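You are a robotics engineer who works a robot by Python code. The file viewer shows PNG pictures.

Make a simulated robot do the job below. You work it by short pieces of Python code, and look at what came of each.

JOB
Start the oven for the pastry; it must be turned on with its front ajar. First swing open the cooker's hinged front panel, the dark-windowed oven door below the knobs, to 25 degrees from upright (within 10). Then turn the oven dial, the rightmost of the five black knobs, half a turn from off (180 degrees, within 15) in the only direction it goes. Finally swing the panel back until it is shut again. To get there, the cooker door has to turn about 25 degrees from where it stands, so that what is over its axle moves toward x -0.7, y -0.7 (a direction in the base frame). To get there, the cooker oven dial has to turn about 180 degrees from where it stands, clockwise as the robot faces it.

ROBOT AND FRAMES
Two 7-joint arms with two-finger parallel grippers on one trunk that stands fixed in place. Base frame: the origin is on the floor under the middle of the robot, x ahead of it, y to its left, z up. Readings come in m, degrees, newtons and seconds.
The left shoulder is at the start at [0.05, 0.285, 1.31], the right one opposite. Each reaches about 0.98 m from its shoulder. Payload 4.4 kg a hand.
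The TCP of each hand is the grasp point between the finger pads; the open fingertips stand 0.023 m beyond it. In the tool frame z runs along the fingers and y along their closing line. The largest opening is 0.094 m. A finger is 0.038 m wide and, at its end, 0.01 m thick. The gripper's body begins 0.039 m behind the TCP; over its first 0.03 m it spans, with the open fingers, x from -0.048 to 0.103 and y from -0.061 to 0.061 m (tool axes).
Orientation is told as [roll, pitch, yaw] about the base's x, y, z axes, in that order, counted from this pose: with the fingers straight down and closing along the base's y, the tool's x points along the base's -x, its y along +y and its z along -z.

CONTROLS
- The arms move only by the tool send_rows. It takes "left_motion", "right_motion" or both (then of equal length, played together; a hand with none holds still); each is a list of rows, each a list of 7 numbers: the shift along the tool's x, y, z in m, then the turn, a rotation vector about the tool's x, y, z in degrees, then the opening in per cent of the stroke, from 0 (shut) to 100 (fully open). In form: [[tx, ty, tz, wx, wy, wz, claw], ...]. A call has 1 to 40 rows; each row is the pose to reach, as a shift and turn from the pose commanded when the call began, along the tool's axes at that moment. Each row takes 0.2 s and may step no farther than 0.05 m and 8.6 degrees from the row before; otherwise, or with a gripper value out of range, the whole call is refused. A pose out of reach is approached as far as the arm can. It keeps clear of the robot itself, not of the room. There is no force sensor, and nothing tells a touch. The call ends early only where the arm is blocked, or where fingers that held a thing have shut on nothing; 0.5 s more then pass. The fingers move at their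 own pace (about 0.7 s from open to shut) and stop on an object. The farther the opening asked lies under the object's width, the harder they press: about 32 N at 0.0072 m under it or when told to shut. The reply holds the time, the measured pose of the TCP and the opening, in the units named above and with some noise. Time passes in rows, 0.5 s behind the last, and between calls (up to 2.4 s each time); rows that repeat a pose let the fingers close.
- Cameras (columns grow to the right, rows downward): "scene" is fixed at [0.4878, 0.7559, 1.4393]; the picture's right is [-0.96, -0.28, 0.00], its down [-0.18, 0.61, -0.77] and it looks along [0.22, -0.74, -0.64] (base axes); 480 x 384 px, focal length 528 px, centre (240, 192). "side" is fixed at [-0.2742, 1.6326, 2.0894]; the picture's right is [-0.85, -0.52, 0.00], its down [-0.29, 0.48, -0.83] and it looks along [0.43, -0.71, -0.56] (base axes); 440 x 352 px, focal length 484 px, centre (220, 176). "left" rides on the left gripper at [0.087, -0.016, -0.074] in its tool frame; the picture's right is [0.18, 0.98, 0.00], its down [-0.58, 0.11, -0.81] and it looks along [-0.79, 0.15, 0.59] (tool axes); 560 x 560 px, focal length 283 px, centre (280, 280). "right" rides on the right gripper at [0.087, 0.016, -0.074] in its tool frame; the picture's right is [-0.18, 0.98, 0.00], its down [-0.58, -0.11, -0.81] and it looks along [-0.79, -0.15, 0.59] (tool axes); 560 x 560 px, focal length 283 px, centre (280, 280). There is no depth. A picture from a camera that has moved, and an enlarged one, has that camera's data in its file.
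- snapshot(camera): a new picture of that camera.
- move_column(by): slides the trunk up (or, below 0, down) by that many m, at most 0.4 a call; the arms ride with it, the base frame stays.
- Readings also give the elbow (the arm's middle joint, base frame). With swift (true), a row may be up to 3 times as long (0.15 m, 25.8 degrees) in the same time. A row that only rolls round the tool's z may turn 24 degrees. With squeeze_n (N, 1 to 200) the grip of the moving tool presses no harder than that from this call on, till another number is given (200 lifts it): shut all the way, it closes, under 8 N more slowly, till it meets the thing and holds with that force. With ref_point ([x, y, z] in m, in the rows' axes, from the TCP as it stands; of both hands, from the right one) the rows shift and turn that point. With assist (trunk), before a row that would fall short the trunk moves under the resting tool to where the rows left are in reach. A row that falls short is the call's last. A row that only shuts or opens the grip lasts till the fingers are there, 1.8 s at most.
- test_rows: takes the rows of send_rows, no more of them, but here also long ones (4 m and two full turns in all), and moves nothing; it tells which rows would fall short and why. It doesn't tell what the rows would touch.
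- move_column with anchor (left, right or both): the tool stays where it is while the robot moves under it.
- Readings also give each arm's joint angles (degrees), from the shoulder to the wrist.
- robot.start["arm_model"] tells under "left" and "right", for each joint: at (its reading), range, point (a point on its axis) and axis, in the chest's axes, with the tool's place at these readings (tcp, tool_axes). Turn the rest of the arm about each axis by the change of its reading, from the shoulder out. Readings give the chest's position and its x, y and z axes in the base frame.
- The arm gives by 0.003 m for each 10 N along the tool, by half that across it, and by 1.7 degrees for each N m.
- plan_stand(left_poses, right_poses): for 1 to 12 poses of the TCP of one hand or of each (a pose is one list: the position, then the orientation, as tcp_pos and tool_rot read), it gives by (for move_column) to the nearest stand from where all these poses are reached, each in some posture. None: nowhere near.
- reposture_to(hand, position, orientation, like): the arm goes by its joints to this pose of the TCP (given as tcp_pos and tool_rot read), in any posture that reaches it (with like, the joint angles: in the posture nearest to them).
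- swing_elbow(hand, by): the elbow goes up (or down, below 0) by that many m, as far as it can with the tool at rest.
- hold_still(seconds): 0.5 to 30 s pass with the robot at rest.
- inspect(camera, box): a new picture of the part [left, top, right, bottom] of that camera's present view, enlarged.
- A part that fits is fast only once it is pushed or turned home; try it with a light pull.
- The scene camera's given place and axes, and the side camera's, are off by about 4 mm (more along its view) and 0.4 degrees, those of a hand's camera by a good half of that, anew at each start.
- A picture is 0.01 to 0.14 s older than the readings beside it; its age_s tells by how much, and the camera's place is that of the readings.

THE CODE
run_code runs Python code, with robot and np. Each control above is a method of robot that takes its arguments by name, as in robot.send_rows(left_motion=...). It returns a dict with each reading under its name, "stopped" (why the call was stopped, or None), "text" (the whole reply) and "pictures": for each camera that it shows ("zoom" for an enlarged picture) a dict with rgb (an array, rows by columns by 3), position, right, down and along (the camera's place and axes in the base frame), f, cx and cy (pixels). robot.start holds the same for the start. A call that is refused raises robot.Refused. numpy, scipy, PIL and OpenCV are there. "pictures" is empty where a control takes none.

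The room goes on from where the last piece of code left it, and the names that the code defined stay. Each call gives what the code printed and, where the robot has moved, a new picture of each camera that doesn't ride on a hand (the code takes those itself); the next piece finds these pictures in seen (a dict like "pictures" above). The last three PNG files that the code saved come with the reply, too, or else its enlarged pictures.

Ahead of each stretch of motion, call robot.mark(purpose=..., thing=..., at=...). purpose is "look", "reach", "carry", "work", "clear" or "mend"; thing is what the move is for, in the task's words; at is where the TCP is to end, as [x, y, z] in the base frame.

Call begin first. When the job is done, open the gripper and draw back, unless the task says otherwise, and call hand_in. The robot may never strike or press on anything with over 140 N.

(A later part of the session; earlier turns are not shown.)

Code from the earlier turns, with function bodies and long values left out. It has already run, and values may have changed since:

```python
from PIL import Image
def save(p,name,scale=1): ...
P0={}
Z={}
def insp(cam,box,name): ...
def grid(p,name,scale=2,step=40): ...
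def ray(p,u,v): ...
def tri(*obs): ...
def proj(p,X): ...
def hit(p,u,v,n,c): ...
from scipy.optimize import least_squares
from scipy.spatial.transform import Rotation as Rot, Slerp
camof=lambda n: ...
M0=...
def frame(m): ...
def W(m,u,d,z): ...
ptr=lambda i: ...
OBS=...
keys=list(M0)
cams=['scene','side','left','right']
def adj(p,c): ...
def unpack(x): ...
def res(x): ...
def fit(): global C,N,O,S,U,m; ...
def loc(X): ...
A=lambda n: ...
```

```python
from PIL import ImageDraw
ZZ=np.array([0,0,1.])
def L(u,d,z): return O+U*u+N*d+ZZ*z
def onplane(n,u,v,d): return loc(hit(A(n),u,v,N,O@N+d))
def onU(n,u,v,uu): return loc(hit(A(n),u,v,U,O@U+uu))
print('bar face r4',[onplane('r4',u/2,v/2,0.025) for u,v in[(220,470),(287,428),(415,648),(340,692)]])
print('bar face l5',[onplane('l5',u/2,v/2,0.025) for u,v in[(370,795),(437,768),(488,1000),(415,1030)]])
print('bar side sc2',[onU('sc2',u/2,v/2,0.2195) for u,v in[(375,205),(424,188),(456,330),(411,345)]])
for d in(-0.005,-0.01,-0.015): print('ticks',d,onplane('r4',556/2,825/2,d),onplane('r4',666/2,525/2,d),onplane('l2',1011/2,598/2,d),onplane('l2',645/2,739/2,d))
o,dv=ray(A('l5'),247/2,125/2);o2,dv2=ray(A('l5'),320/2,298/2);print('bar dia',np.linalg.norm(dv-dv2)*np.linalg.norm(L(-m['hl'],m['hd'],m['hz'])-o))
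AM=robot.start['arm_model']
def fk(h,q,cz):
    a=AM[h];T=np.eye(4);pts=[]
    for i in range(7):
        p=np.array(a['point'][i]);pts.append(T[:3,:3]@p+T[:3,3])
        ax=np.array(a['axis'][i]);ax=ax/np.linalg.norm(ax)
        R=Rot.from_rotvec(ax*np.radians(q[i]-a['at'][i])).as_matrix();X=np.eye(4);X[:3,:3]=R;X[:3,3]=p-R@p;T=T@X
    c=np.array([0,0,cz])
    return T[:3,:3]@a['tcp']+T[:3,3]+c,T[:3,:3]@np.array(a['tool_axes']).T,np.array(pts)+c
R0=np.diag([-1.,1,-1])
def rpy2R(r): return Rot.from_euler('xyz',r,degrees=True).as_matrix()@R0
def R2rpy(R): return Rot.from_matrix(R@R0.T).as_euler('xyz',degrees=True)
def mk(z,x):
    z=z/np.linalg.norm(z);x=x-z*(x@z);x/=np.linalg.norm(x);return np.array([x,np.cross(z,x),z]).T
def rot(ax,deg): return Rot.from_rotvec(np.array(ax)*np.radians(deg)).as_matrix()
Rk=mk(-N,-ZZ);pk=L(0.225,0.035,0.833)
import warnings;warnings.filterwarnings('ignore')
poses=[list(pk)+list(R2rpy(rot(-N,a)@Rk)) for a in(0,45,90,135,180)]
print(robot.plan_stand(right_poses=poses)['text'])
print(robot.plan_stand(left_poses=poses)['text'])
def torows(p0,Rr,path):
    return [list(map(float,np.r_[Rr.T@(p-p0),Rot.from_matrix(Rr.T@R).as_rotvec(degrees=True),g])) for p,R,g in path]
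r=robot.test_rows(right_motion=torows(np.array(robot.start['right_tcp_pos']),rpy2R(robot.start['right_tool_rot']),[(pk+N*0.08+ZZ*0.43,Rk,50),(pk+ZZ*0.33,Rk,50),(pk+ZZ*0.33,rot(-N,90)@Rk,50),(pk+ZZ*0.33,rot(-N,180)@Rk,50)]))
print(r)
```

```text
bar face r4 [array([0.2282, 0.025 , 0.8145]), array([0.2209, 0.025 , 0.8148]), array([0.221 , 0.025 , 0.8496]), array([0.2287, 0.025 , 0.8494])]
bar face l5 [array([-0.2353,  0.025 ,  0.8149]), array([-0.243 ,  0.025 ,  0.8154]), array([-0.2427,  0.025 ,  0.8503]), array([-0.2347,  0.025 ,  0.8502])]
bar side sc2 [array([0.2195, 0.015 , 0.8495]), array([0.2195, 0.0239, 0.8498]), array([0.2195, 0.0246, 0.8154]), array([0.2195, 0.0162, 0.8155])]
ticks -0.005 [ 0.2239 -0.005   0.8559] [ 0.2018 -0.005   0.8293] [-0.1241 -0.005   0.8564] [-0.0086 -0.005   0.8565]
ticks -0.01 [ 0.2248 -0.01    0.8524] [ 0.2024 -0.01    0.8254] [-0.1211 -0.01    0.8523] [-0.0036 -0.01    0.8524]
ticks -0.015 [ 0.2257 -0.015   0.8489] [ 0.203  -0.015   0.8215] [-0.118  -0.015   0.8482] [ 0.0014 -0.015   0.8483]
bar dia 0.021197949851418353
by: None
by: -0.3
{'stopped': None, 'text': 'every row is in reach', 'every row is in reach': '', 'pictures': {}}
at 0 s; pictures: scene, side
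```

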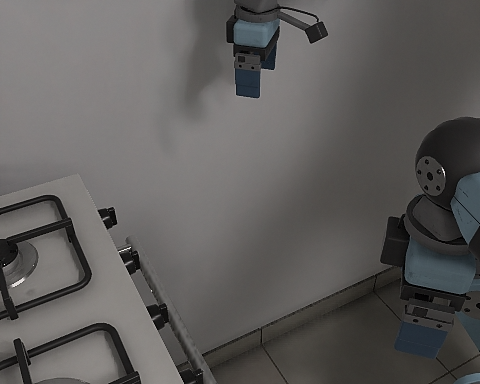

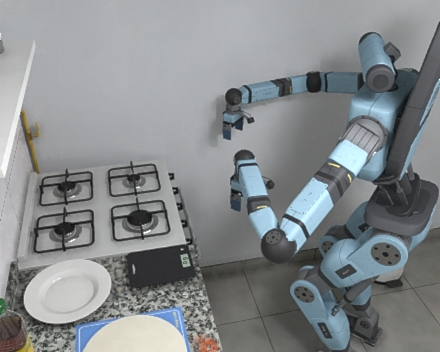

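```python
def ik(h,p,R,q0,cz,w=0.002):
    lo,hi=np.array(AM[h]['range']).T
    q0=np.clip(q0,lo+1e-3,hi-1e-3)
    def f(q):
        t,Rr,_=fk(h,q,cz);return np.r_[(t-p)*1000,Rot.from_matrix(Rr@R.T).as_rotvec(degrees=True)*3,(q-q0)*w]
    s=least_squares(f,q0,bounds=(lo,hi));return s.x,np.linalg.norm(s.fun[:6])
def interp(p0,Ra,p1,Rb,n):
    rv=Rot.from_matrix(Ra.T@Rb).as_rotvec()
    return [(p0+(p1-p0)*t,Ra@Rot.from_rotvec(rv*t).as_matrix()) for t in np.linspace(0,1,n+1)[1:]]
def follow(h,q,cz,path,every=5):
    for i,pp in enumerate(path):
        q,e=ik(h,pp[0],pp[1],q,cz)
        if i%every==every-1 or i==len(path)-1: print(i,np.round(q),round(e,2),'elbow',loc(fk(h,q,cz)[2][3]))
    return q
pk=L(0.2247,0.040,0.8322)
for by in(-0.3,-0.34,-0.38):
    cz=1.3093+by;print('by',by)
    q=np.array(robot.start['right_joint angles']);t,Rr,_=fk('right',q,cz)
    q=follow('right',q,cz,interp(t,Rr,pk,Rk,20),10)
    q=follow('right',q,cz,[(pk,rot(-N,a)@Rk) for a in range(20,181,20)],10)
for dd in(0.04,0.05,0.06,0.08):
    print(dd,robot.plan_stand(right_poses=[list(L(0.2247,dd,0.8322))+list(R2rpy(rot(-N,a)@Rk)) for a in(0,45,90,135,180)])['text'])
for by in(0.24,0.27,0.3,0.34,0.38):
  for dd in(0.04,0.025):
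    p_=L(0.2247,dd,0.8322+by)
    print(by,dd,robot.test_rows(right_motion=torows(np.array(robot.start['right_tcp_pos']),rpy2R(robot.start['right_tool_rot']),[(p_+N*0.08+ZZ*0.1,Rk,50),(p_,Rk,50),(p_,rot(-N,90)@Rk,50),(p_,rot(-N,179)@Rk,50)]))['text'])
```

```text
by -0.3
9 [  75.    9.  -81.   68. -131.   50. -131.] 0.0 elbow [0.2773 0.6791 0.9013]
19 [  71.   -9.  -72.   33. -159.   -7. -139.] 0.0 elbow [0.1749 0.5966 0.8785]
8 [  78.   -9.  -97.   33. -104.  -13.   12.] 0.0 elbow [0.1868 0.5908 0.9206]
by -0.34
9 [  76.    9.  -80.   69. -130.   52. -131.] 0.0 elbow [0.28   0.6785 0.8707]
19 [  74.   -8.  -74.   37. -155.   -3. -139.] 0.0 elbow [0.191  0.6002 0.8582]
8 [ 80.  -7. -94.  37. -97.  -9.   3.] 0.0 elbow [0.201  0.5962 0.8989]
by -0.38
9 [  77.    9.  -80.   70. -129.   53. -132.] 0.0 elbow [0.2821 0.6778 0.8402]
19 [  77.   -6.  -77.   40. -149.   -1. -140.] 0.0 elbow [0.2032 0.6018 0.842 ]
8 [ 76.  -7. -72.  40. -74.   2. -40.] 0.0 elbow [0.1991 0.6016 0.8317]
0.04 by: None
0.05 by: None
0.06 by: None
0.08 by: -0.3
0.24 0.04 every row is in reach
0.24 0.025 right hand would fall short: row 2, 3, 4 (row 2: the arm is stretched; short by 0.008 m and 0.0 degrees; the last pose is in reach with the trunk moved by -0.05 m; with assist the robot looks for a place from which the rows are in reach)
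0.27 0.04 every row is in reach
0.27 0.025 every row is in reach
0.3 0.04 every row is in reach
0.3 0.025 every row is in reach
0.34 0.04 every row is in reach
0.34 0.025 every row is in reach
0.38 0.04 every row is in reach
0.38 0.025 every row is in reach
at 0 s; pictures: scene, side
```

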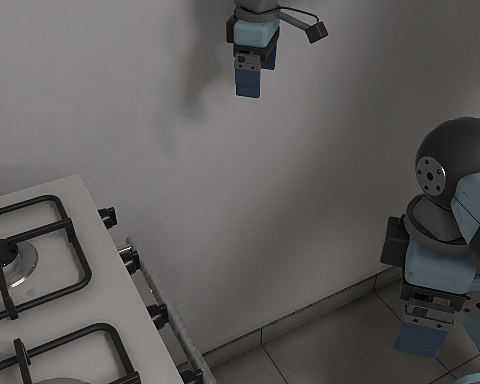

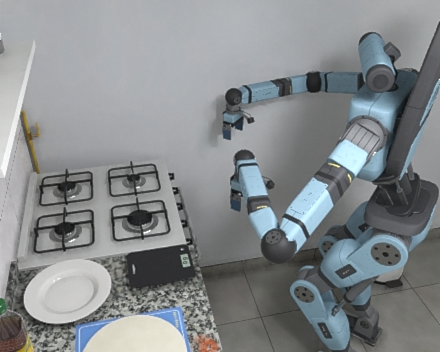

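```python
HD,HZ=-0.012,0.208
def door(p,R,a,hd=None,hz=None):
    h=L(0,HD if hd is None else hd,HZ if hz is None else hz);Q=rot(U,a);return h+Q@(p-h),Q@R
print(loc(door(L(0,0.0486,0.744),np.eye(3),25)[0]))
by=-0.31;cz=1.3093+by
for ug in(-0.14,-0.064,0.0):
  for th in(30,40):
    print('ug',ug,th)
    Rg=mk(-N*np.cos(np.radians(th))-ZZ*np.sin(np.radians(th)),-U);pg=L(ug,m['hd'],m['hz'])
    q=np.array(robot.start['left_joint angles']);t,Rr,_=fk('left',q,cz)
    q=follow('left',q,cz,interp(t,Rr,pg-Rg[:,2]*0.08,Rg,10)+interp(pg-Rg[:,2]*0.08,Rg,pg,Rg,3),10)
    q=follow('left',q,cz,[door(pg,Rg,a) for a in range(5,26,5)],10)
    path=[(pg-Rg[:,2]*0.08,Rg),(pg,Rg)]+[door(pg,Rg,a) for a in range(5,26,5)]
    print(robot.test_rows(left_motion=torows(np.array(robot.start['left_tcp_pos']),rpy2R(robot.start['left_tool_rot']),[(p-ZZ*by,R,50) for p,R in path]))['text'])
print('counter edge',[loc(hit(A('sd0'),u/2.5,v/2.5,ZZ,0.9)) for u,v in[(480,612),(552,878)]],[loc(hit(A('l0'),u/1.6,v/1.6,ZZ,0.87)) for u,v in[(715,375),(896,312)]])
print('knee',[hit(A('sd0'),760/2.5,735/2.5,[0,1,0],y) for y in(0.12,0.2,0.25)],'hip',[hit(A('sd0'),963/2.5,635/2.5,[0,1,0],y) for y in(0.2,0.25)])
```

```text
[-0.      0.2694  0.6682]
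ug -0.14 30
9 [  52.   54.  -66.  123.    7. -108.    6.] 0.0 elbow [-0.5248  0.1494  0.8427]
12 [ 50.  56. -67. 113.   7. -96.   5.] 0.0 elbow [-0.5383  0.152   0.8443]
4 [  21.   36.  -67.  119.  -53. -115.   -2.] 0.0 elbow [-0.5079  0.2729  0.6738]
every row is in reach
ug -0.14 40
9 [  51.   54.  -60.  122.   20. -107.    3.] 0.0 elbow [-0.5276  0.1489  0.8456]
12 [ 49.  56. -61. 112.  17. -95.   2.] 0.0 elbow [-0.5399  0.1538  0.8409]
4 [  21.   35.  -63.  122.  -43. -115.   -2.] 0.0 elbow [-0.5089  0.2749  0.6725]
every row is in reach
ug -0.064 30
9 [  59.   44.  -72.  113.    9. -109.    6.] 0.0 elbow [-0.4461  0.1404  0.8431]
12 [ 58.  46. -73. 104.   8. -98.   6.] 0.0 elbow [-0.4613  0.1413  0.8418]
4 [  28.   27.  -69.  110.  -50. -115.   -3.] 0.0 elbow [-0.4322  0.2742  0.6663]
every row is in reach
ug -0.064 40
9 [  59.   45.  -66.  112.   19. -108.    4.] 0.0 elbow [-0.4493  0.1401  0.8439]
12 [ 56.  46. -67. 103.  17. -97.   2.] 0.0 elbow [-0.4632  0.1435  0.8368]
4 [  28.   27.  -65.  113.  -41. -115.   -3.] 0.0 elbow [-0.433   0.2776  0.6637]
every row is in reach
ug 0.0 30
9 [  65.   37.  -77.  104.   11. -108.    8.] 0.0 elbow [-0.3825  0.1399  0.856 ]
12 [ 64.  38. -78.  95.  10. -97.   7.] 0.0 elbow [-0.3965  0.1395  0.8519]
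4 [  35.   21.  -71.  101.  -47. -115.   -1.] 0.0 elbow [-0.3685  0.2743  0.6741]
every row is in reach
ug 0.0 40
9 [  63.   37.  -69.  103.   20. -108.    4.] 0.0 elbow [-0.3864  0.1417  0.8496]
12 [ 61.  38. -71.  94.  18. -97.   3.] 0.0 elbow [-0.3993  0.1437  0.8403]
4 [  34.   20.  -68.  104.  -37. -115.   -1.] 0.0 elbow [-0.3694  0.2759  0.6727]
every row is in reach
counter edge [array([-0.3275,  0.0072,  0.9   ]), array([-0.7865,  0.0047,  0.9   ])] [array([-0.3285, -0.001 ,  0.87  ]), array([-0.4269, -0.0052,  0.87  ])]
knee [array([0.2072, 0.12  , 0.3834]), array([0.1818, 0.2   , 0.4736]), array([0.1658, 0.25  , 0.5299])] hip [array([-0.1015,  0.2   ,  0.8514]), array([-0.1076,  0.25  ,  0.8946])]
at 0 s; pictures: scene, side
```

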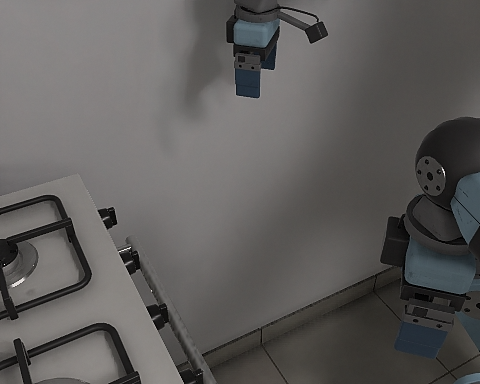

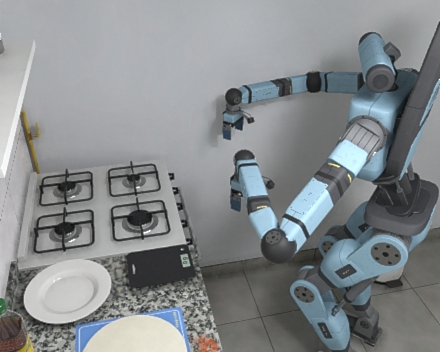

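```python
print('door top back edge',loc(hit(A('l5'),937/2,557/2,ZZ,m['zt'])),loc(hit(A('l5'),600/2,708/2,ZZ,m['zt'])),loc(hit(A('r4'),600/2,197/2,ZZ,m['zt'])),loc(hit(A('r4'),600/2,155/2,ZZ,m['zt'])))
print('wall',[loc(hit(A('sc3'),u/2,v/2,ZZ,0.08)) for u,v in[(958,436),(720,547),(958,457),(730,568)]],[loc(hit(A('sc3'),u/2,v/2,ZZ,0.0)) for u,v in[(958,565),(778,652)]])
print('wall r',[loc(hit(A('r3'),u/2,v/2,ZZ,0.075)) for u,v in[(0,650),(172,792)]])
for by in(0,-0.06,-0.11,-0.2,-0.31):
    cz=1.3093+by;q=np.array(robot.start['right_joint angles'])
    q,e=ik('right',np.array(robot.start['right_tcp_pos']),rpy2R(robot.start['right_tool_rot']),q,cz)
    P=fk('right',q,cz)[2];ax=P[5]-P[1];ax/=np.linalg.norm(ax)
    print(by,np.round(q),loc(P[3]),'max u',max(loc(P[1]+rot(ax,a)@(P[3]-P[1]))[0] for a in range(0,360,3)))
by=-0.31;cz=1.3093+by
def grasp(th,yaw):
    z=-N*np.cos(np.radians(th))-ZZ*np.sin(np.radians(th));z=z*np.cos(np.radians(yaw))+U*np.sin(np.radians(yaw));return mk(z,-U)
Rg=grasp(30,15);pg=L(-0.06,m['hd'],m['hz'])-Rg[:,2]*0.002
q=np.array(robot.start['left_joint angles']);t,Rr,_=fk('left',q,cz)
q=follow('left',q,cz,interp(t,Rr,pg-Rg[:,2]*0.08,Rg,10)+interp(pg-Rg[:,2]*0.08,Rg,pg,Rg,3),3)
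q=follow('left',q,cz,[door(pg,Rg,a) for a in range(5,26,5)],1)
print(robot.test_rows(right_motion=[[0,0,-0.31,0,0,0,100]])['text'])
```

```text
door top back edge [-0.2953 -0.006   0.7848] [-0.2561 -0.0058  0.7848] [ 0.1902 -0.0055  0.7848] [0.1875 0.0003 0.7848]
wall [array([0.3701, 0.3319, 0.08  ]), array([0.3696, 0.224 , 0.08  ]), array([0.3613, 0.3271, 0.08  ]), array([0.3591, 0.2233, 0.08  ])] [array([0.3631, 0.3279, 0.    ]), array([0.3625, 0.2433, 0.    ])]
wall r [array([0.3749, 0.0588, 0.075 ]), array([ 0.3733, -0.0331,  0.075 ])]
0 [  75.   12.  -81.   70. -106.   90. -123.] [0.2948 0.7011 1.2044] max u 0.3033220139088108
-0.06 [  79.   13.  -79.   72. -103.   95. -122.] [0.3011 0.6992 1.1726] max u 0.3080611170489601
-0.11 [  82.   13.  -77.   73. -101.   98. -122.] [0.3037 0.6961 1.1471] max u 0.3092100542083805
-0.2 [  88.   12.  -74.   71.  -97.  104. -122.] [0.302  0.6882 1.1036] max u 0.3053101734870903
-0.31 [  97.    9.  -71.   65.  -93.  111. -123.] [0.2875 0.6751 1.0551] max u 0.2888980410288119
2 [  32.   58.  -42.  128.   46. -106.   36.] 0.0 elbow [-0.5885  0.1863  0.8079]
5 [  42.   54.  -52.  126.   27. -105.   21.] 0.0 elbow [-0.5436  0.1684  0.8119]
8 [ 48.  52. -62. 122.  10. -97.   7.] 0.0 elbow [-0.5158  0.1557  0.8241]
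11 [ 50.  51. -64. 112.   4. -85.   3.] 0.0 elbow [-0.5059  0.1531  0.826 ]
12 [ 50.  50. -65. 108.   4. -82.   3.] 0.0 elbow [-0.5016  0.1533  0.824 ]
0 [ 48.  48. -68. 113.  -4. -88.   5.] 0.0 elbow [-0.4949  0.1594  0.8094]
1 [ 46.  46. -71. 116. -13. -94.   7.] 0.0 elbow [-0.4836  0.1674  0.7919]
2 [  45.   42.  -76.  117.  -22. -100.    8.] 0.0 elbow [-0.4687  0.1778  0.7723]
3 [  43.   39.  -81.  117.  -31. -105.    8.] 0.0 elbow [-0.4516  0.191   0.7517]
4 [  41.   35.  -86.  115.  -40. -110.    8.] 0.0 elbow [-0.4333  0.2071  0.7309]
every row is in reach
at 0 s; pictures: scene, side
```

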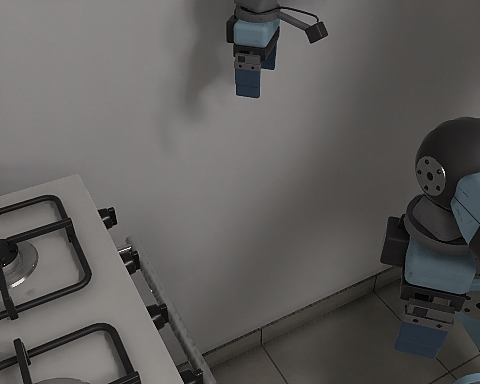

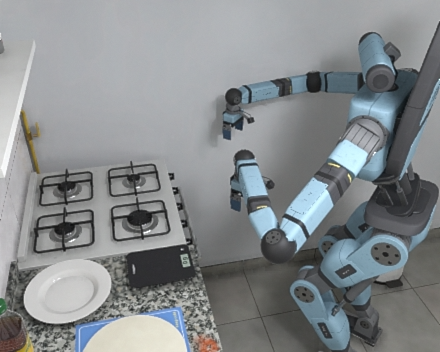

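```python
HD,HZ=-0.006,0.206
def doorpts(a):
    P=[L(u,-0.003,m['zt']) for u in np.linspace(-m['w'],m['w'],40)]+[L(s*m['w'],-0.003,z) for s in(-1,1) for z in np.linspace(0.2,m['zt'],40)]+[L(u,m['hd']+0.01,m['hz']) for u in np.linspace(-m['hl'],m['hl'],40)]
    return np.array([door(p,np.eye(3),a)[0] for p in P])
def segd(P,a,b):
    t=np.clip((P-a)@(b-a)/((b-a)@(b-a)),0,1);return np.linalg.norm(P-a-t[:,None]*(b-a),axis=1).min()
def ikE(h,p,R,q0,cz,ez):
    lo,hi=np.array(AM[h]['range']).T
    def f(q):
        t,Rr,P=fk(h,q,cz);return np.r_[(t-p)*1000,Rot.from_matrix(Rr@R.T).as_rotvec(degrees=True)*3,(P[3][2]-ez)*50]
    return least_squares(f,np.clip(q0,lo+1e-3,hi-1e-3),bounds=(lo,hi)).x
def step(h,q,cz,p,R):
    for _ in range(4):
        t,Rr,_=fk(h,q,cz);J=np.zeros((6,7))
        for j in range(7):
            dq=np.zeros(7);dq[j]=0.01;t2,R2,_=fk(h,q+dq,cz);J[:,j]=np.r_[t2-t,Rot.from_matrix(R2@Rr.T).as_rotvec()]/0.01
        q=q+np.linalg.pinv(J)@np.r_[p-t,Rot.from_matrix(R@Rr.T).as_rotvec()]
    return q
for ug in(-0.18,-0.06):
  for yaw in(0,15):
    Rg=grasp(30,yaw);pg=L(ug,m['hd'],m['hz'])-Rg[:,2]*0.002
    q0=np.array(robot.start['left_joint angles']);t,Rr,_=fk('left',q0,cz)
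    for p,R in interp(t,Rr,pg,Rg,15): q0=step('left',q0,cz,p,R)
    for ez in(None,0.75,0.70,0.66):
        q=q0 if ez is None else ikE('left',pg,Rg,q0,cz,ez)
        s=f"{ug} {yaw} {ez} start {np.round(q)} {np.round(loc(fk('left',q,cz)[2][3]),2)}"
        for a in np.arange(2.5,25.1,2.5): q=step('left',q,cz,*door(pg,Rg,a))
        P=fk('left',q,cz)[2]
        print(s,'end',np.round(q),np.round(loc(P[3]),2),'clr',round(segd(doorpts(25),P[3],P[5]),3),round(segd(doorpts(25),P[4],P[5]),3))
```

```text
-0.18 0 None start [ 43.  60. -60. 117.   5. -95.   4.] [-0.58  0.17  0.84] end [  34.   43.  -85.  124.  -42. -125.   10.] [-0.51  0.21  0.74] clr 0.095 0.091
-0.18 0 0.75 start [ 24.  50. -34. 117.  -5. -95. -12.] [-0.57  0.22  0.75] end [  14.   39.  -62.  124.  -56. -113.   -2.] [-0.55  0.29  0.67] clr 0.121 0.118
-0.18 0 0.7 start [ 17.  42. -23. 117. -11. -94. -21.] [-0.55  0.26  0.7 ] end [   5.   34.  -51.  124.  -62. -105.   -7.] [-0.57  0.35  0.64] clr 0.136 0.134
-0.18 0 0.66 start [ 14.  33. -15. 117. -17. -91. -30.] [-0.53  0.3   0.66] end [ -3.  28. -42. 124. -68. -96. -11.] [-0.57  0.4   0.62] clr 0.149 0.148
-0.18 15 None start [ 34.  65. -53. 120.   4. -77.   4.] [-0.62  0.18  0.85] end [  22.   48.  -74.  128.  -51. -105.    6.] [-0.57  0.24  0.73] clr 0.122 0.119
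-0.18 15 0.75 start [ 15.  52. -25. 120.  -1. -77. -14.] [-0.61  0.24  0.75] end [  1.  40. -50. 128. -60. -90.  -4.] [-0.61  0.34  0.67] clr 0.14 0.139
-0.18 15 0.7 start [ 10.  44. -16. 120.  -4. -77. -24.] [-0.59  0.28  0.7 ] end [ -8.  33. -40. 128. -64. -81.  -8.] [-0.62  0.4   0.64] clr 0.147 0.147
-0.18 15 0.66 start [  8.  35.  -9. 120.  -6. -76. -33.] [-0.56  0.31  0.66] end [-14.  25. -31. 128. -68. -72. -13.] [-0.62  0.47  0.62] clr 0.15 0.15
-0.06 0 None start [ 55.  45. -69. 103.   6. -98.   4.] [-0.46  0.15  0.83] end [  48.   30.  -91.  110.  -30. -127.   13.] [-0.38  0.2   0.75] clr 0.015 0.026
-0.06 0 0.75 start [ 41.  38. -48. 103.  -6. -98. -10.] [-0.45  0.19  0.75] end [  33.   28.  -74.  110.  -46. -119.   -0.] [-0.42  0.25  0.68] clr 0.057 0.048
-0.06 0 0.7 start [ 33.  31. -36. 103. -15. -96. -20.] [-0.44  0.24  0.7 ] end [  23.   24.  -62.  110.  -56. -110.   -7.] [-0.44  0.31  0.64] clr 0.088 0.083
-0.06 0 0.66 start [ 27.  23. -25. 103. -23. -93. -30.] [-0.41  0.28  0.66] end [  14.   18.  -51.  110.  -65. -101.  -13.] [-0.45  0.37  0.61] clr 0.125 0.123
-0.06 15 None start [ 49.  49. -62. 108.   3. -82.   1.] [-0.5   0.16  0.82] end [  39.   35.  -84.  115.  -41. -109.    7.] [-0.44  0.21  0.73] clr 0.055 0.05
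-0.06 15 0.75 start [ 36.  43. -45. 108.  -3. -82. -10.] [-0.5   0.2   0.75] end [  26.   32.  -68.  115.  -50. -100.   -2.] [-0.47  0.27  0.67] clr 0.08 0.073
-0.06 15 0.7 start [ 28.  35. -32. 108.  -8. -81. -20.] [-0.48  0.24  0.7 ] end [ 16.  27. -57. 115. -57. -92.  -8.] [-0.49  0.32  0.64] clr 0.106 0.103
-0.06 15 0.66 start [ 23.  27. -23. 108. -13. -79. -30.] [-0.46  0.28  0.66] end [  7.  21. -46. 115. -63. -83. -13.] [-0.49  0.39  0.61] clr 0.133 0.132
at 0 s; pictures: none, as the robot has not moved
```

```python
insp('side',[270,50,350,114],'sd3');insp('side',[240,212,320,276],'sd4')
for n,k in(('sd3','right_elbow'),('sd4','left_elbow')):
    e=np.array(robot.start[k]);p=A(n);c=proj(p,e)*2;dist=(e-p['position'])@p['along'];print(n,c,dist,'m/px',dist/p['f']/2)
    im=Image.fromarray(Z[n]['rgb']).resize((880,704),Image.LANCZOS);d=ImageDraw.Draw(im);r_=0.05*p['f']*2/dist
    d.ellipse([c[0]-r_,c[1]-r_,c[0]+r_,c[1]+r_],outline=(255,0,0));im.save(n+'.png')
```

```text
sd3 (352, 440, 3) {'f': 2659.6, 'cx': -275.0, 'cy': 693.0}
sd4 (352, 440, 3) {'f': 2659.6, 'cx': -110.0, 'cy': -198.0}
sd3 [482.7832 347.4264] 2.2113903901348735 m/px 0.00041573740226629445
sd4 [434.1712 364.4928] 1.3947975507607646 m/px 0.0002622194222365703
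at 0 s; pictures: sd3.png, sd4.png
```

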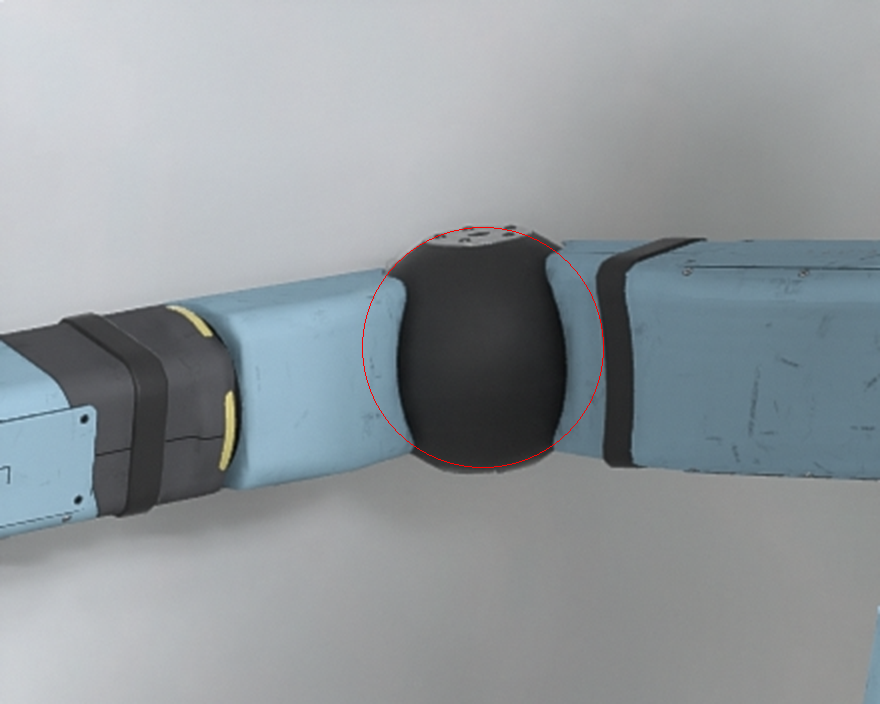

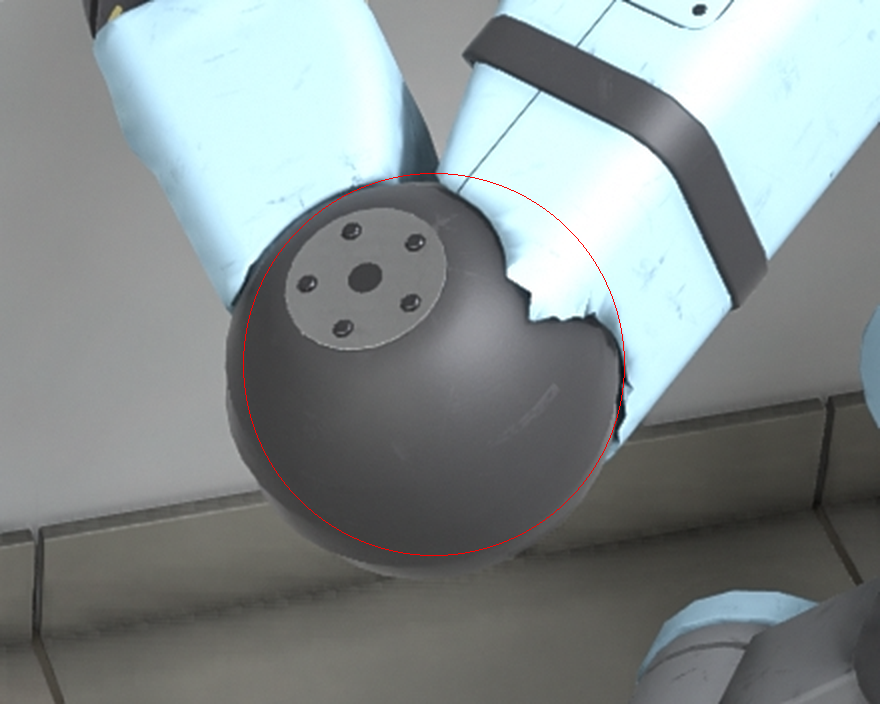

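```python
def ease(n,r=0.25):
    t=(np.arange(n)+0.5)/n;v=np.minimum(1,np.minimum(t,1-t)/r);return np.cumsum(v)/v.sum()
def line(a,b,n,r=0.25):
    rv=Rot.from_matrix(a[1].T@b[1]).as_rotvec()
    return [(a[0]+(b[0]-a[0])*t,a[1]@Rot.from_rotvec(rv*t).as_matrix(),a[2]+(b[2]-a[2])*t) for t in ease(n,r)]
CMD={h:(np.array(robot.start[h+'_tcp_pos']),rpy2R(robot.start[h+'_tool_rot']),100.) for h in('left','right')}
def show(r):
    global last;last=r
    print('t',r['time_s'],'stopped',r['stopped'],'chest',r['chest position'])
    for h in('left','right'):
        p=np.array(r[h+'_tcp_pos']);R=rpy2R(r[h+'_tool_rot'])
        print(h,loc(p),'err',loc(p)-loc(CMD[h][0]),'rot err',np.round(Rot.from_matrix(CMD[h][1].T@R).as_rotvec(degrees=True),1),'w',r[h+'_grip_width'],r[h+'_joint angles'],'elbow',loc(np.array(r[h+'_elbow'])))
def rowsof(paths): return {h+'_motion':torows(CMD[h][0],CMD[h][1],p) for h,p in paths.items()}
def go(paths,**kw):
    r=robot.send_rows(**rowsof(paths),**kw)
    for h,p in paths.items(): CMD[h]=p[-1]
    show(r);return r
Rg=grasp(30,15);pg=L(-0.175,m['hd'],m['hz'])-Rg[:,2]*0.002
preL=pg-Rg[:,2]*0.065
Rw=mk(-N*np.cos(np.radians(25))-ZZ*np.sin(np.radians(25)),-ZZ);preR=L(0.2247,0.095,0.862)
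BY=-0.31
paths={'left':line(CMD['left'],(preL-ZZ*BY,Rg,50),14),'right':line(CMD['right'],(preR-ZZ*BY,Rw,36),14)}
t=robot.test_rows(**rowsof(paths));print(t['text'],loc(preL))
if 'every row' in t['text']:
    robot.mark(purpose='reach',thing='oven door handle',at=[float(x) for x in preL])
    r=go(paths)
    if r['stopped'] is None and loc(np.array(r['left_elbow']))[1]>0.11 and loc(np.array(r['right_elbow']))[0]<0.305:
        r=robot.move_column(by=BY)
        for h in CMD: CMD[h]=(CMD[h][0]+ZZ*BY,CMD[h][1],CMD[h][2])
        show(r)
        for c,n in(('left','l6'),('right','r6')):
            Z[n]=robot.snapshot(camera=c)['pictures'][c];save(Z[n],n+'.png',2)
```

```text
every row is in reach [-0.1923  0.1047  0.7765]
t 3.3 stopped None chest [-0.0001, 0.0007, 1.3093]
left [-0.1937  0.1047  1.0872] err [-0.0013  0.      0.0007] rot err [ 0.2 -0.1  0.1] w 0.047 [34.5, 67.0, -52.5, 129.8, 4.9, -84.7, 4.9] elbow [-0.6295  0.1859  1.1716]
right [0.2242 0.0948 1.1722] err [-0.0005 -0.0002  0.0002] rot err [ 0.1 -0.2  0. ] w 0.0339 [78.1, 2.4, -77.9, 55.7, -119.0, 28.3, -166.0] elbow [0.2507 0.6429 1.2269]
t 7.7 stopped None chest [0.0007, -0.0004, 0.9997]
left [-0.1923  0.1053  0.7772] err [0.     0.0007 0.0007] rot err [ 0.2 -0.1  0.1] w 0.047 [35.2, 67.1, -53.1, 129.8, 5.1, -84.7, 5.1] elbow [-0.6297  0.1801  0.8609]
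right [0.226  0.0956 0.8632] err [0.0013 0.0006 0.0012] rot err [ 0.  -0.1  0.2] w 0.0339 [78.8, 2.6, -79.0, 55.7, -118.3, 27.9, -165.3] elbow [0.2516 0.6429 0.9198]
at 8 s; pictures: scene, side, l6.png, r6.png
```

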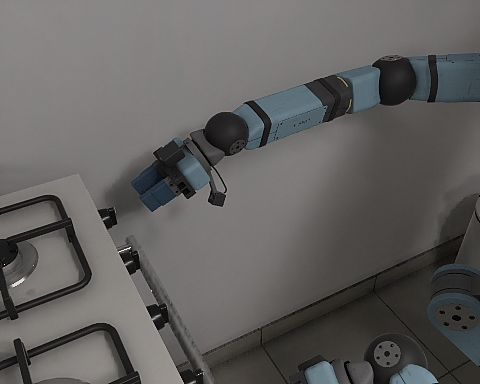

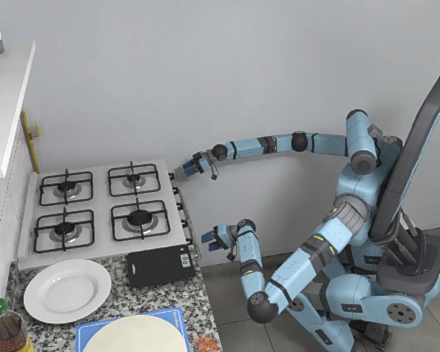

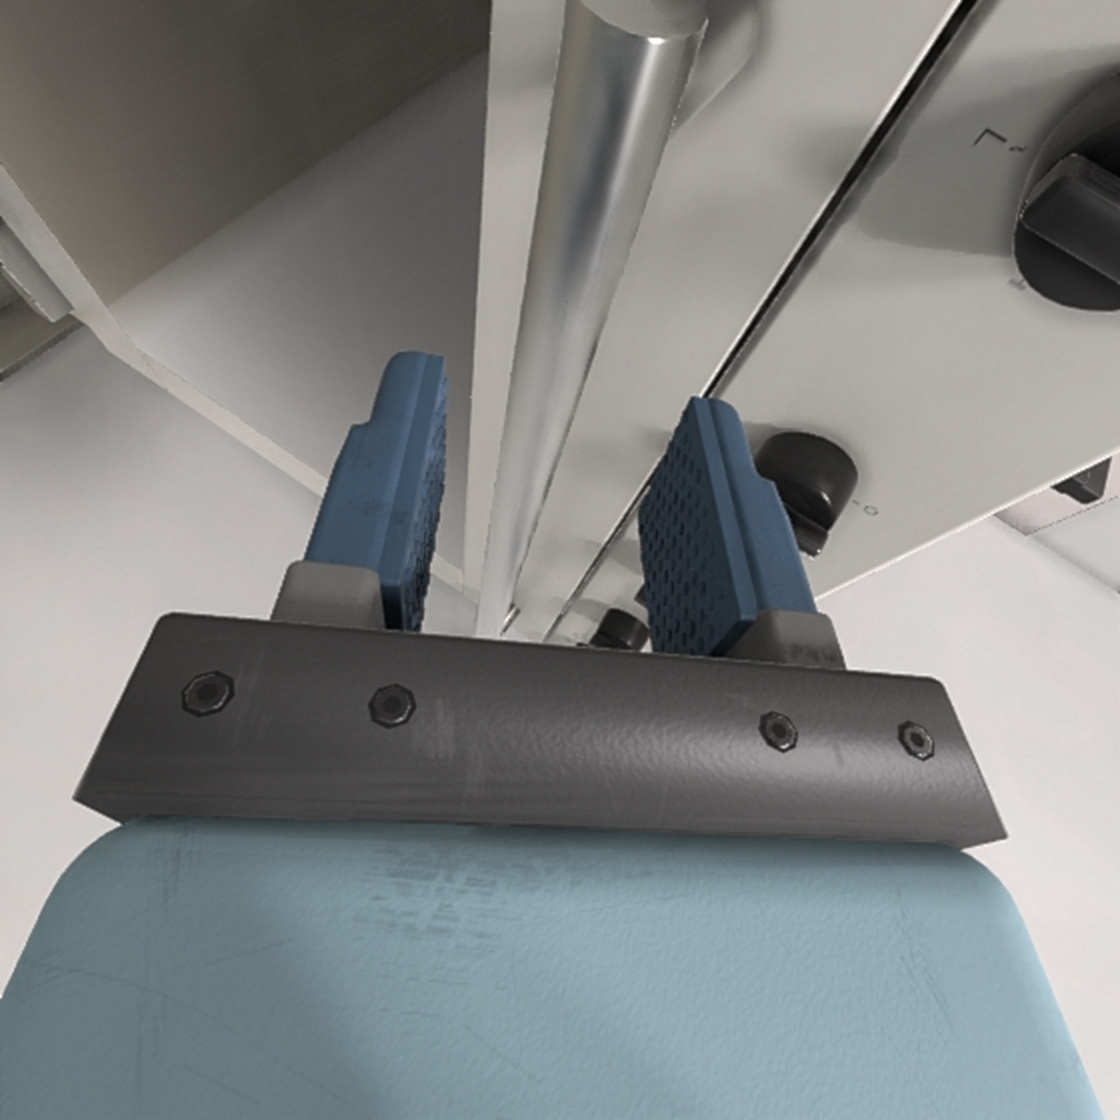

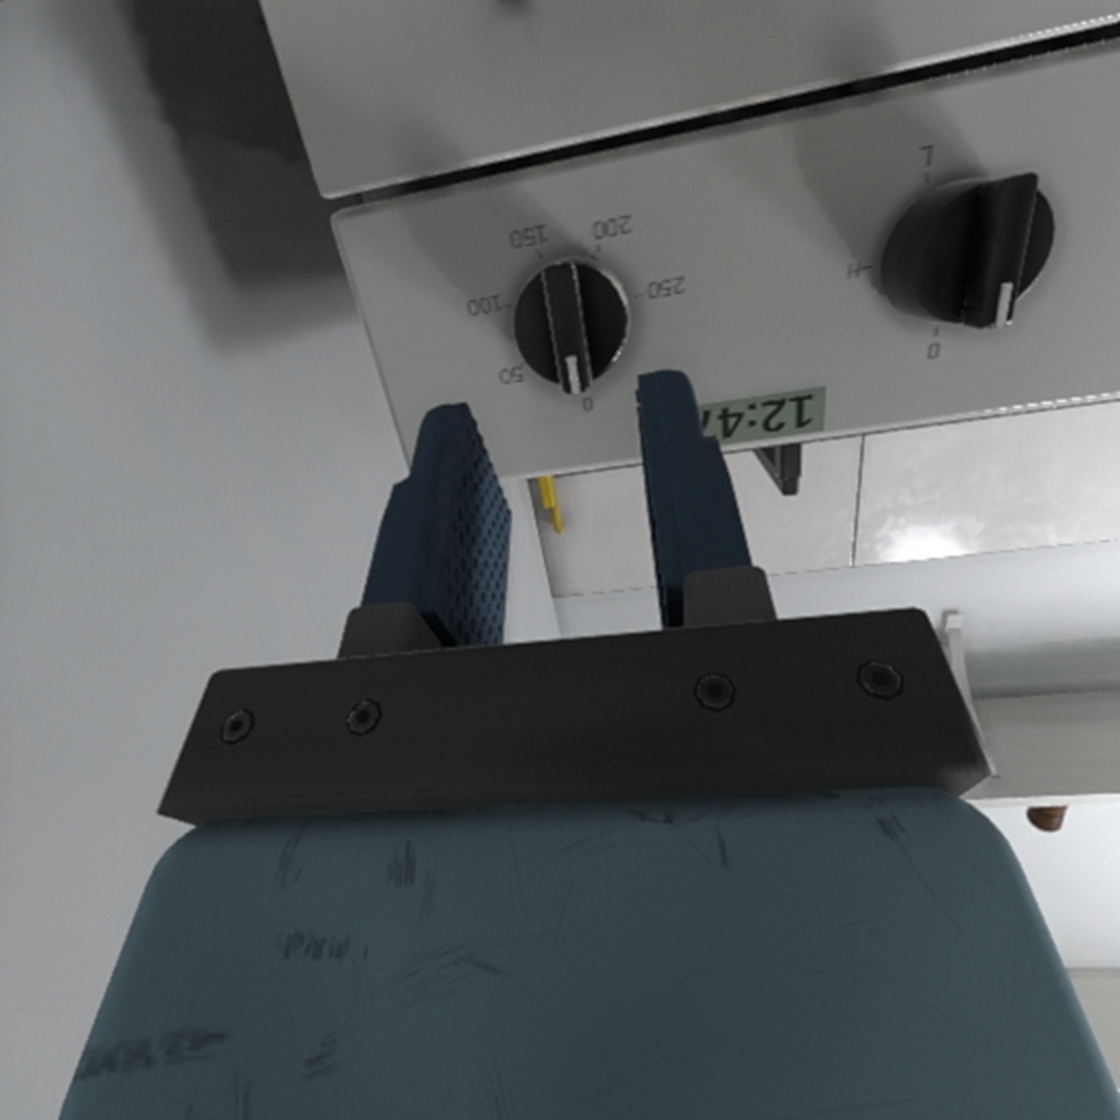

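```python
insp('right',[150,70,350,270],'r7')
insp('scene',[85,130,225,242],'sc4')
insp('left',[0,100,140,240],'l7')
def overlay(n,pts,scale=2):
    im=Image.fromarray(Z[n]['rgb']);im=im.resize((im.width*scale,im.height*scale),Image.LANCZOS);d=ImageDraw.Draw(im)
    for X in pts:
        c=proj(A(n),X)*scale;d.ellipse([c[0]-2,c[1]-2,c[0]+2,c[1]+2],outline=(255,0,0))
    im.save(n+'.png')
pts=[W(m,*o[3](m)) for o in OBS]
def tips(h,r):
    p=np.array(r[h+'_tcp_pos']);R=rpy2R(r[h+'_tool_rot']);w=r[h+'_grip_width']/2
    return [p+R@np.array([x,y,0.023]) for x in(-.019,.019) for y in(-w,w)]
for n in('r7','sc4','l7'): overlay(n,pts+tips('right',last))
# handle axis from its two silhouette edges in the left camera
def bar_from(n,e1,e2,rad=0.0106):
    p=A(n);o=loc(np.array(p['position']))[1:];ang=[]
    for e in(e1,e2):
        a=[]
        for u,v in e:
            d=ray(p,u/2,v/2)[1];a.append(np.arctan2(d[2],-(d@N)))
        ang.append(np.mean(a));print(np.degrees(a))
    mid=np.mean(ang);dist=rad/np.sin(abs(ang[0]-ang[1])/2);return o+dist*np.array([-np.cos(mid),np.sin(mid)])
print(bar_from('l6',[(563,30),(538,190),(510,400)],[(703,35),(650,180),(579,400)]))
```

```text
r7 (560, 560, 3) {'f': 793.4, 'cx': 364.0, 'cy': 588.0}
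sc4 (384, 480, 3) {'f': 1808.6, 'cx': 531.4, 'cy': 212.6}
l7 (560, 560, 3) {'f': 1133.4, 'cx': 1120.0, 'cy': 720.0}
[-27.6826 -27.7885 -27.2995]
[-16.6581 -17.0114 -16.6731]
[0.0495 0.7462]
at 8 s; pictures: r7.png, sc4.png, l7.png
```

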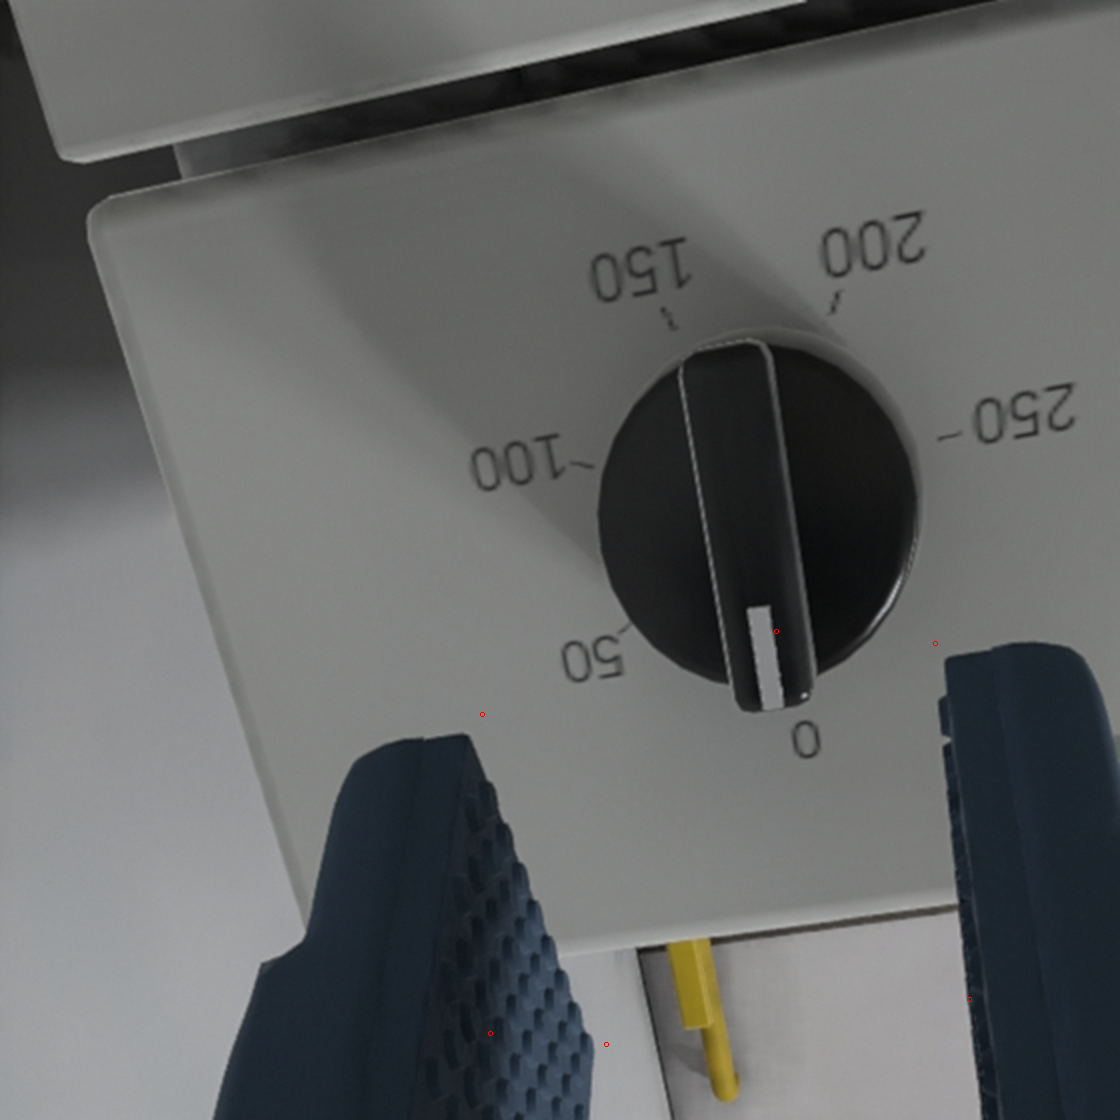

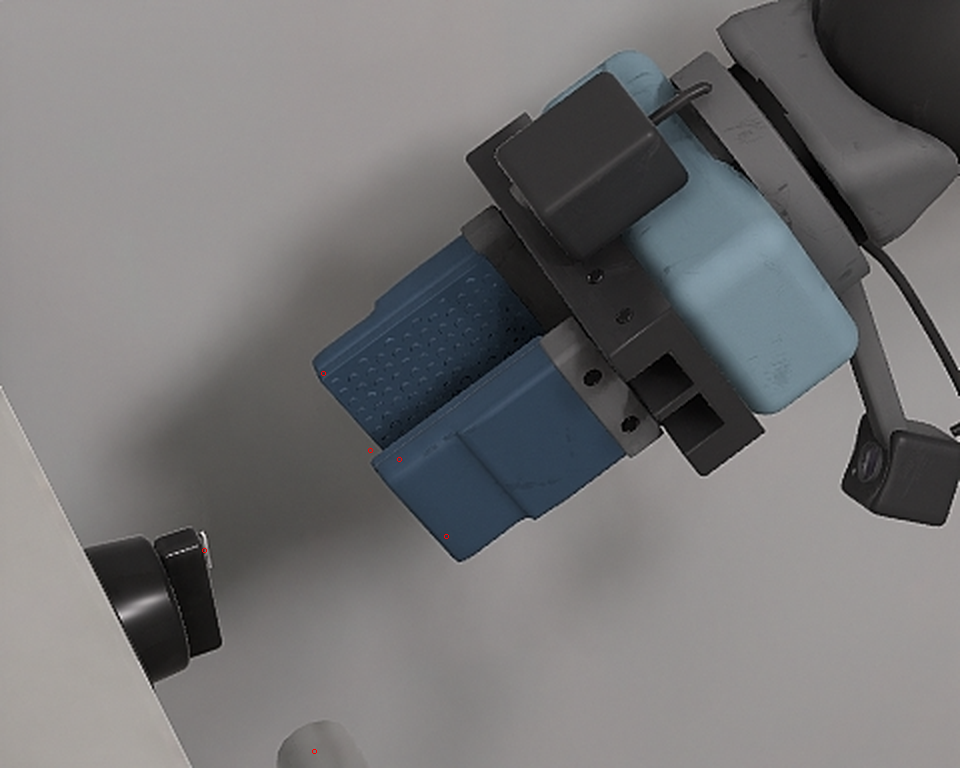

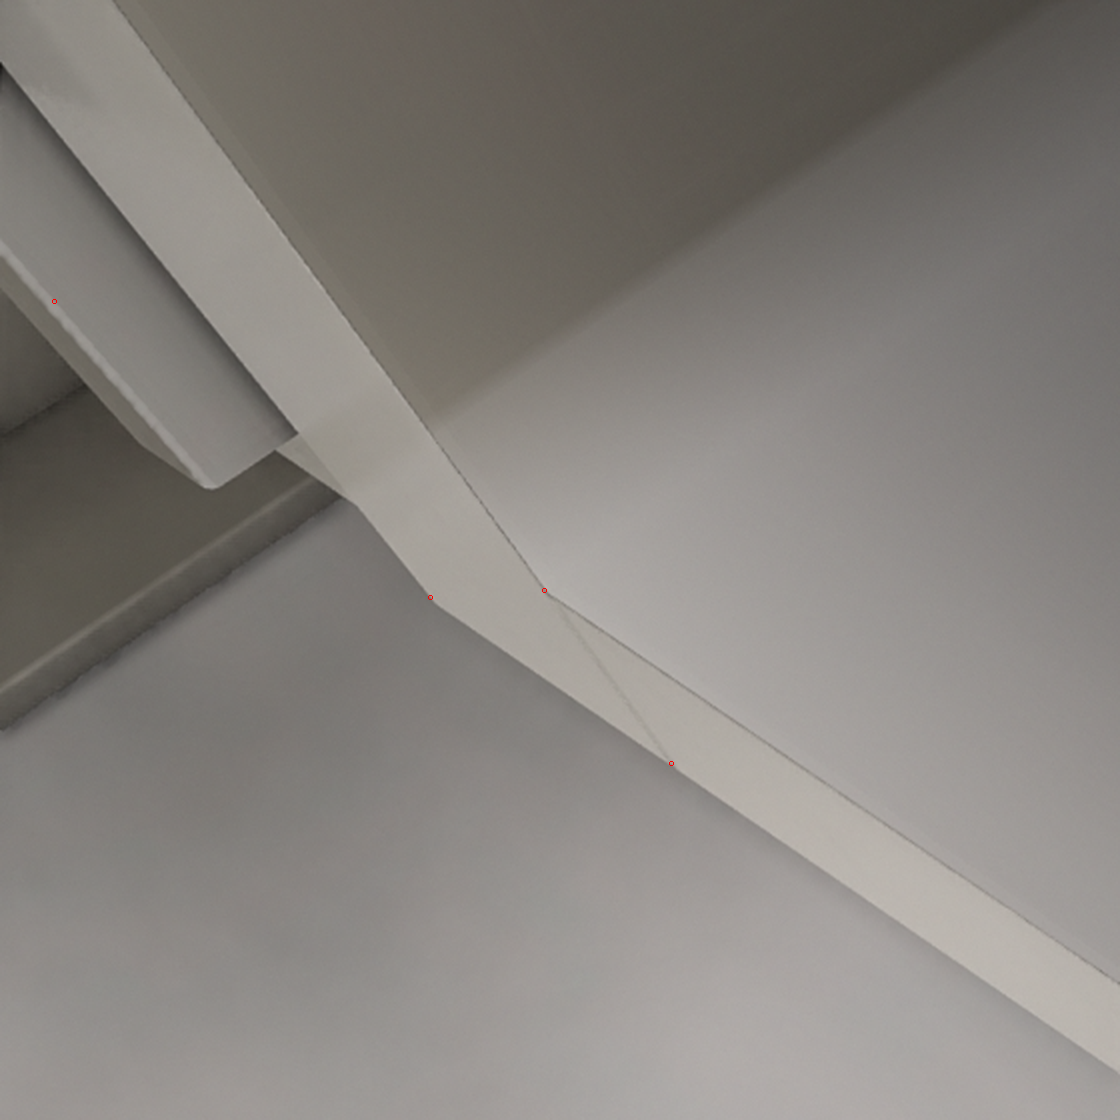

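```python
def tolocal(m,X):
    O_,U_,N_=frame(m);return ((X-O_)@U_,(X-O_)@N_,X[2])
pr=np.array(last['right_tcp_pos']);Rr_=rpy2R(last['right_tool_rot']);w_=0.0339/2+0.0005
pl=np.array(last['left_tcp_pos']);Rl_=rpy2R(last['left_tool_rot']);wl_=0.047/2+0.0005
def tipf(p,R,sx,y): return lambda m: tolocal(m,p+R@np.array([sx*0.0187,y,0.023]))
M0.update(m);M0.update(kz=0.833,kr=0.023,kd=-0.003);keys=list(M0)
tick=lambda a:(lambda m:(m['ku']+2*m['sp']+m['k5']+m['kr']*np.sin(np.radians(a)),m['kd'],m['kz']+m['kr']*np.cos(np.radians(a))))
OBS+=[('r7',765/2,657/2,ptr(5),2),('sc4',207/2,549/2,ptr(5),1.5),('r6',1005/2,304/2,ptr(4),1),
('r7',60/2,157/2,lambda m:(m['w'],0,m['zt']),3),
('r7',582/2,465/2,tick(108),2),('r7',669/2,319/2,tick(162),2),('r7',836/2,302/2,tick(216),2),('r7',950/2,436/2,tick(270),2),
('r4',556/2,825/2,tick(0),1.5),('r4',666/2,525/2,tick(270),1.5),
('l7',432/2,600/2,lambda m:(m['w'],0,m['zb']),1.5),('l7',548/2,594/2,lambda m:(m['ww'],0,m['wz']),1.5),('l7',669/2,764/2,lambda m:(m['w'],0,m['wz']),1.5),
('sc4',313/2,369/2,tipf(pr,Rr_,-1,-w_),2),('sc4',372/2,462/2,tipf(pr,Rr_,-1,w_),2),
('r7',468/2,735/2,tipf(pr,Rr_,1,-w_),4),('r7',946/2,659/2,tipf(pr,Rr_,1,w_),4),('r7',594/2,1050/2,tipf(pr,Rr_,-1,-w_),4),
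('l6',444/2,355/2,tipf(pl,Rl_,1,-wl_),1.5),('l6',693/2,396/2,tipf(pl,Rl_,1,wl_),1.5),('l6',638/2,508/2,tipf(pl,Rl_,-1,wl_),1.5)]
fit()
print(bar_from('l6',[(563,30),(538,190),(510,400)],[(703,35),(650,180),(579,400)]))
print('knob u',m['ku']+2*m['sp']+m['k5'])
ku5=m['ku']+2*m['sp']+m['k5']
print('bar side sc2',[onU('sc2',u/2,v/2,ku5-0.0045) for u,v in[(375,205),(424,188),(456,330),(411,345)]])
print('bar face r7',[onplane('r7',u/2,v/2,m['pd']-0.0015) for u,v in[(680,375),(773,360),(815,690),(733,700),(725,341),(775,711)]])
```

```text
{'ox': (0.7382, 0.0006), 'oy': (0.3484, 0.0005), 'psi': (45.0102, 0.0666), 'sp': (0.116, 0.0007), 'ku': (-0.0066, 0.0007), 'pd': (0.0275, 0.0005), 'pz': (0.8441, 0.0003), 'w': (0.2956, 0.0005), 'zb': (0.2033, 0.0015), 'zt': (0.7839, 0.0005), 'ww': (0.2268, 0.0005), 'wz': (0.2886, 0.0012), 'hd': (0.0494, 0.0006), 'hz': (0.7442, 0.0006), 'hl': (0.246, 0.0005), 'pu': (0.2264, 0.0005), 'dd': (-0.0096, 0.0032), 'dz': (0.0555, 0.0098), 'dw': (0.2951, 0.001), 'tw': (0.2787, 0.0345), 'td': (-0.0091, 0.0045), 'tz': (0.8995, 0.0242), 'k1': (-0.0005, 0.0014), 'k2': (-0.0004, 0.0009), 'k4': (-0.0007, 0.001), 'k5': (-0.0004, 0.0014), 'kz': (0.8309, 0.0003), 'kr': (0.0224, 0.0002), 'kd': (-0.0055, 0.0007)}
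{'scene': array([ 0.0026, -0.0017,  0.0014,  0.0895,  0.0478, -0.1613]), 'side': array([-0.0004,  0.0004, -0.0014, -0.1082, -0.1564,  0.0319]), 'left': array([-0.0002,  0.0005,  0.0042, -0.1046,  0.0506,  0.1218]), 'right': array([ 0.0005, -0.0016, -0.0026,  0.3067, -0.3941,  0.2898])}
90.39971306803312 [-0.  -0.5 -0.1  0.3  0.  -0.1  0.5 -0.   0.2 -0.8 -0.5 -0.   0.6  0.3
 -0.2  0.1  0.1  0.2  0.  -0.4 -0.1 -0.4  0.  -0.3  0.  -0.2  0.   0.7
 -0.2 -0.2 -0.4  0.3  1.  -0.   0.7 -0.5  1.1  1.4  0.5  0.3 -0.3 -0.6
  0.3  0.1  0.4 -0.4  0.1 -0.7 -1.1 -0.7 -0.   0.4 -1.1  1.   0.2 -0.1
 -0.7 -0.1 -0.  -0.   0.   0.   0.1 -0.  -0.1  0.1 -0.6 -0.2 -0.7 -0.2
 -0.4 -1.4  0.1  0.3 -1.  -0.8  0.7 -3.9  3.3 -0.7 -0.4  5.  -3.2 -3.8
  3.   4.5  0.1 -0.1 -0.5 -0.4  1.3  0.4  1.5  2.4 -1.2 -1.2  0.2  0.1
 -1.6  0.1  0.4  0.7  1.5 -0.4 -1.1 -1.3 -0.7  1.4]
[-27.6432 -27.7504 -27.2649]
[-16.6195 -16.9744 -16.6412]
[0.0499 0.7455]
knob u 0.225040894105329
bar side sc2 [array([0.2205, 0.0166, 0.8491]), array([0.2205, 0.0255, 0.8493]), array([0.2205, 0.0262, 0.8149]), array([0.2205, 0.0178, 0.815 ])]
bar face r7 [array([0.2288, 0.026 , 0.8164]), array([0.2195, 0.026 , 0.8167]), array([0.2202, 0.026 , 0.8488]), array([0.2292, 0.026 , 0.8484]), array([0.2239, 0.026 , 0.8142]), array([0.2248, 0.026 , 0.8503])]
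at 8 s; pictures: none, as the robot has not moved
```

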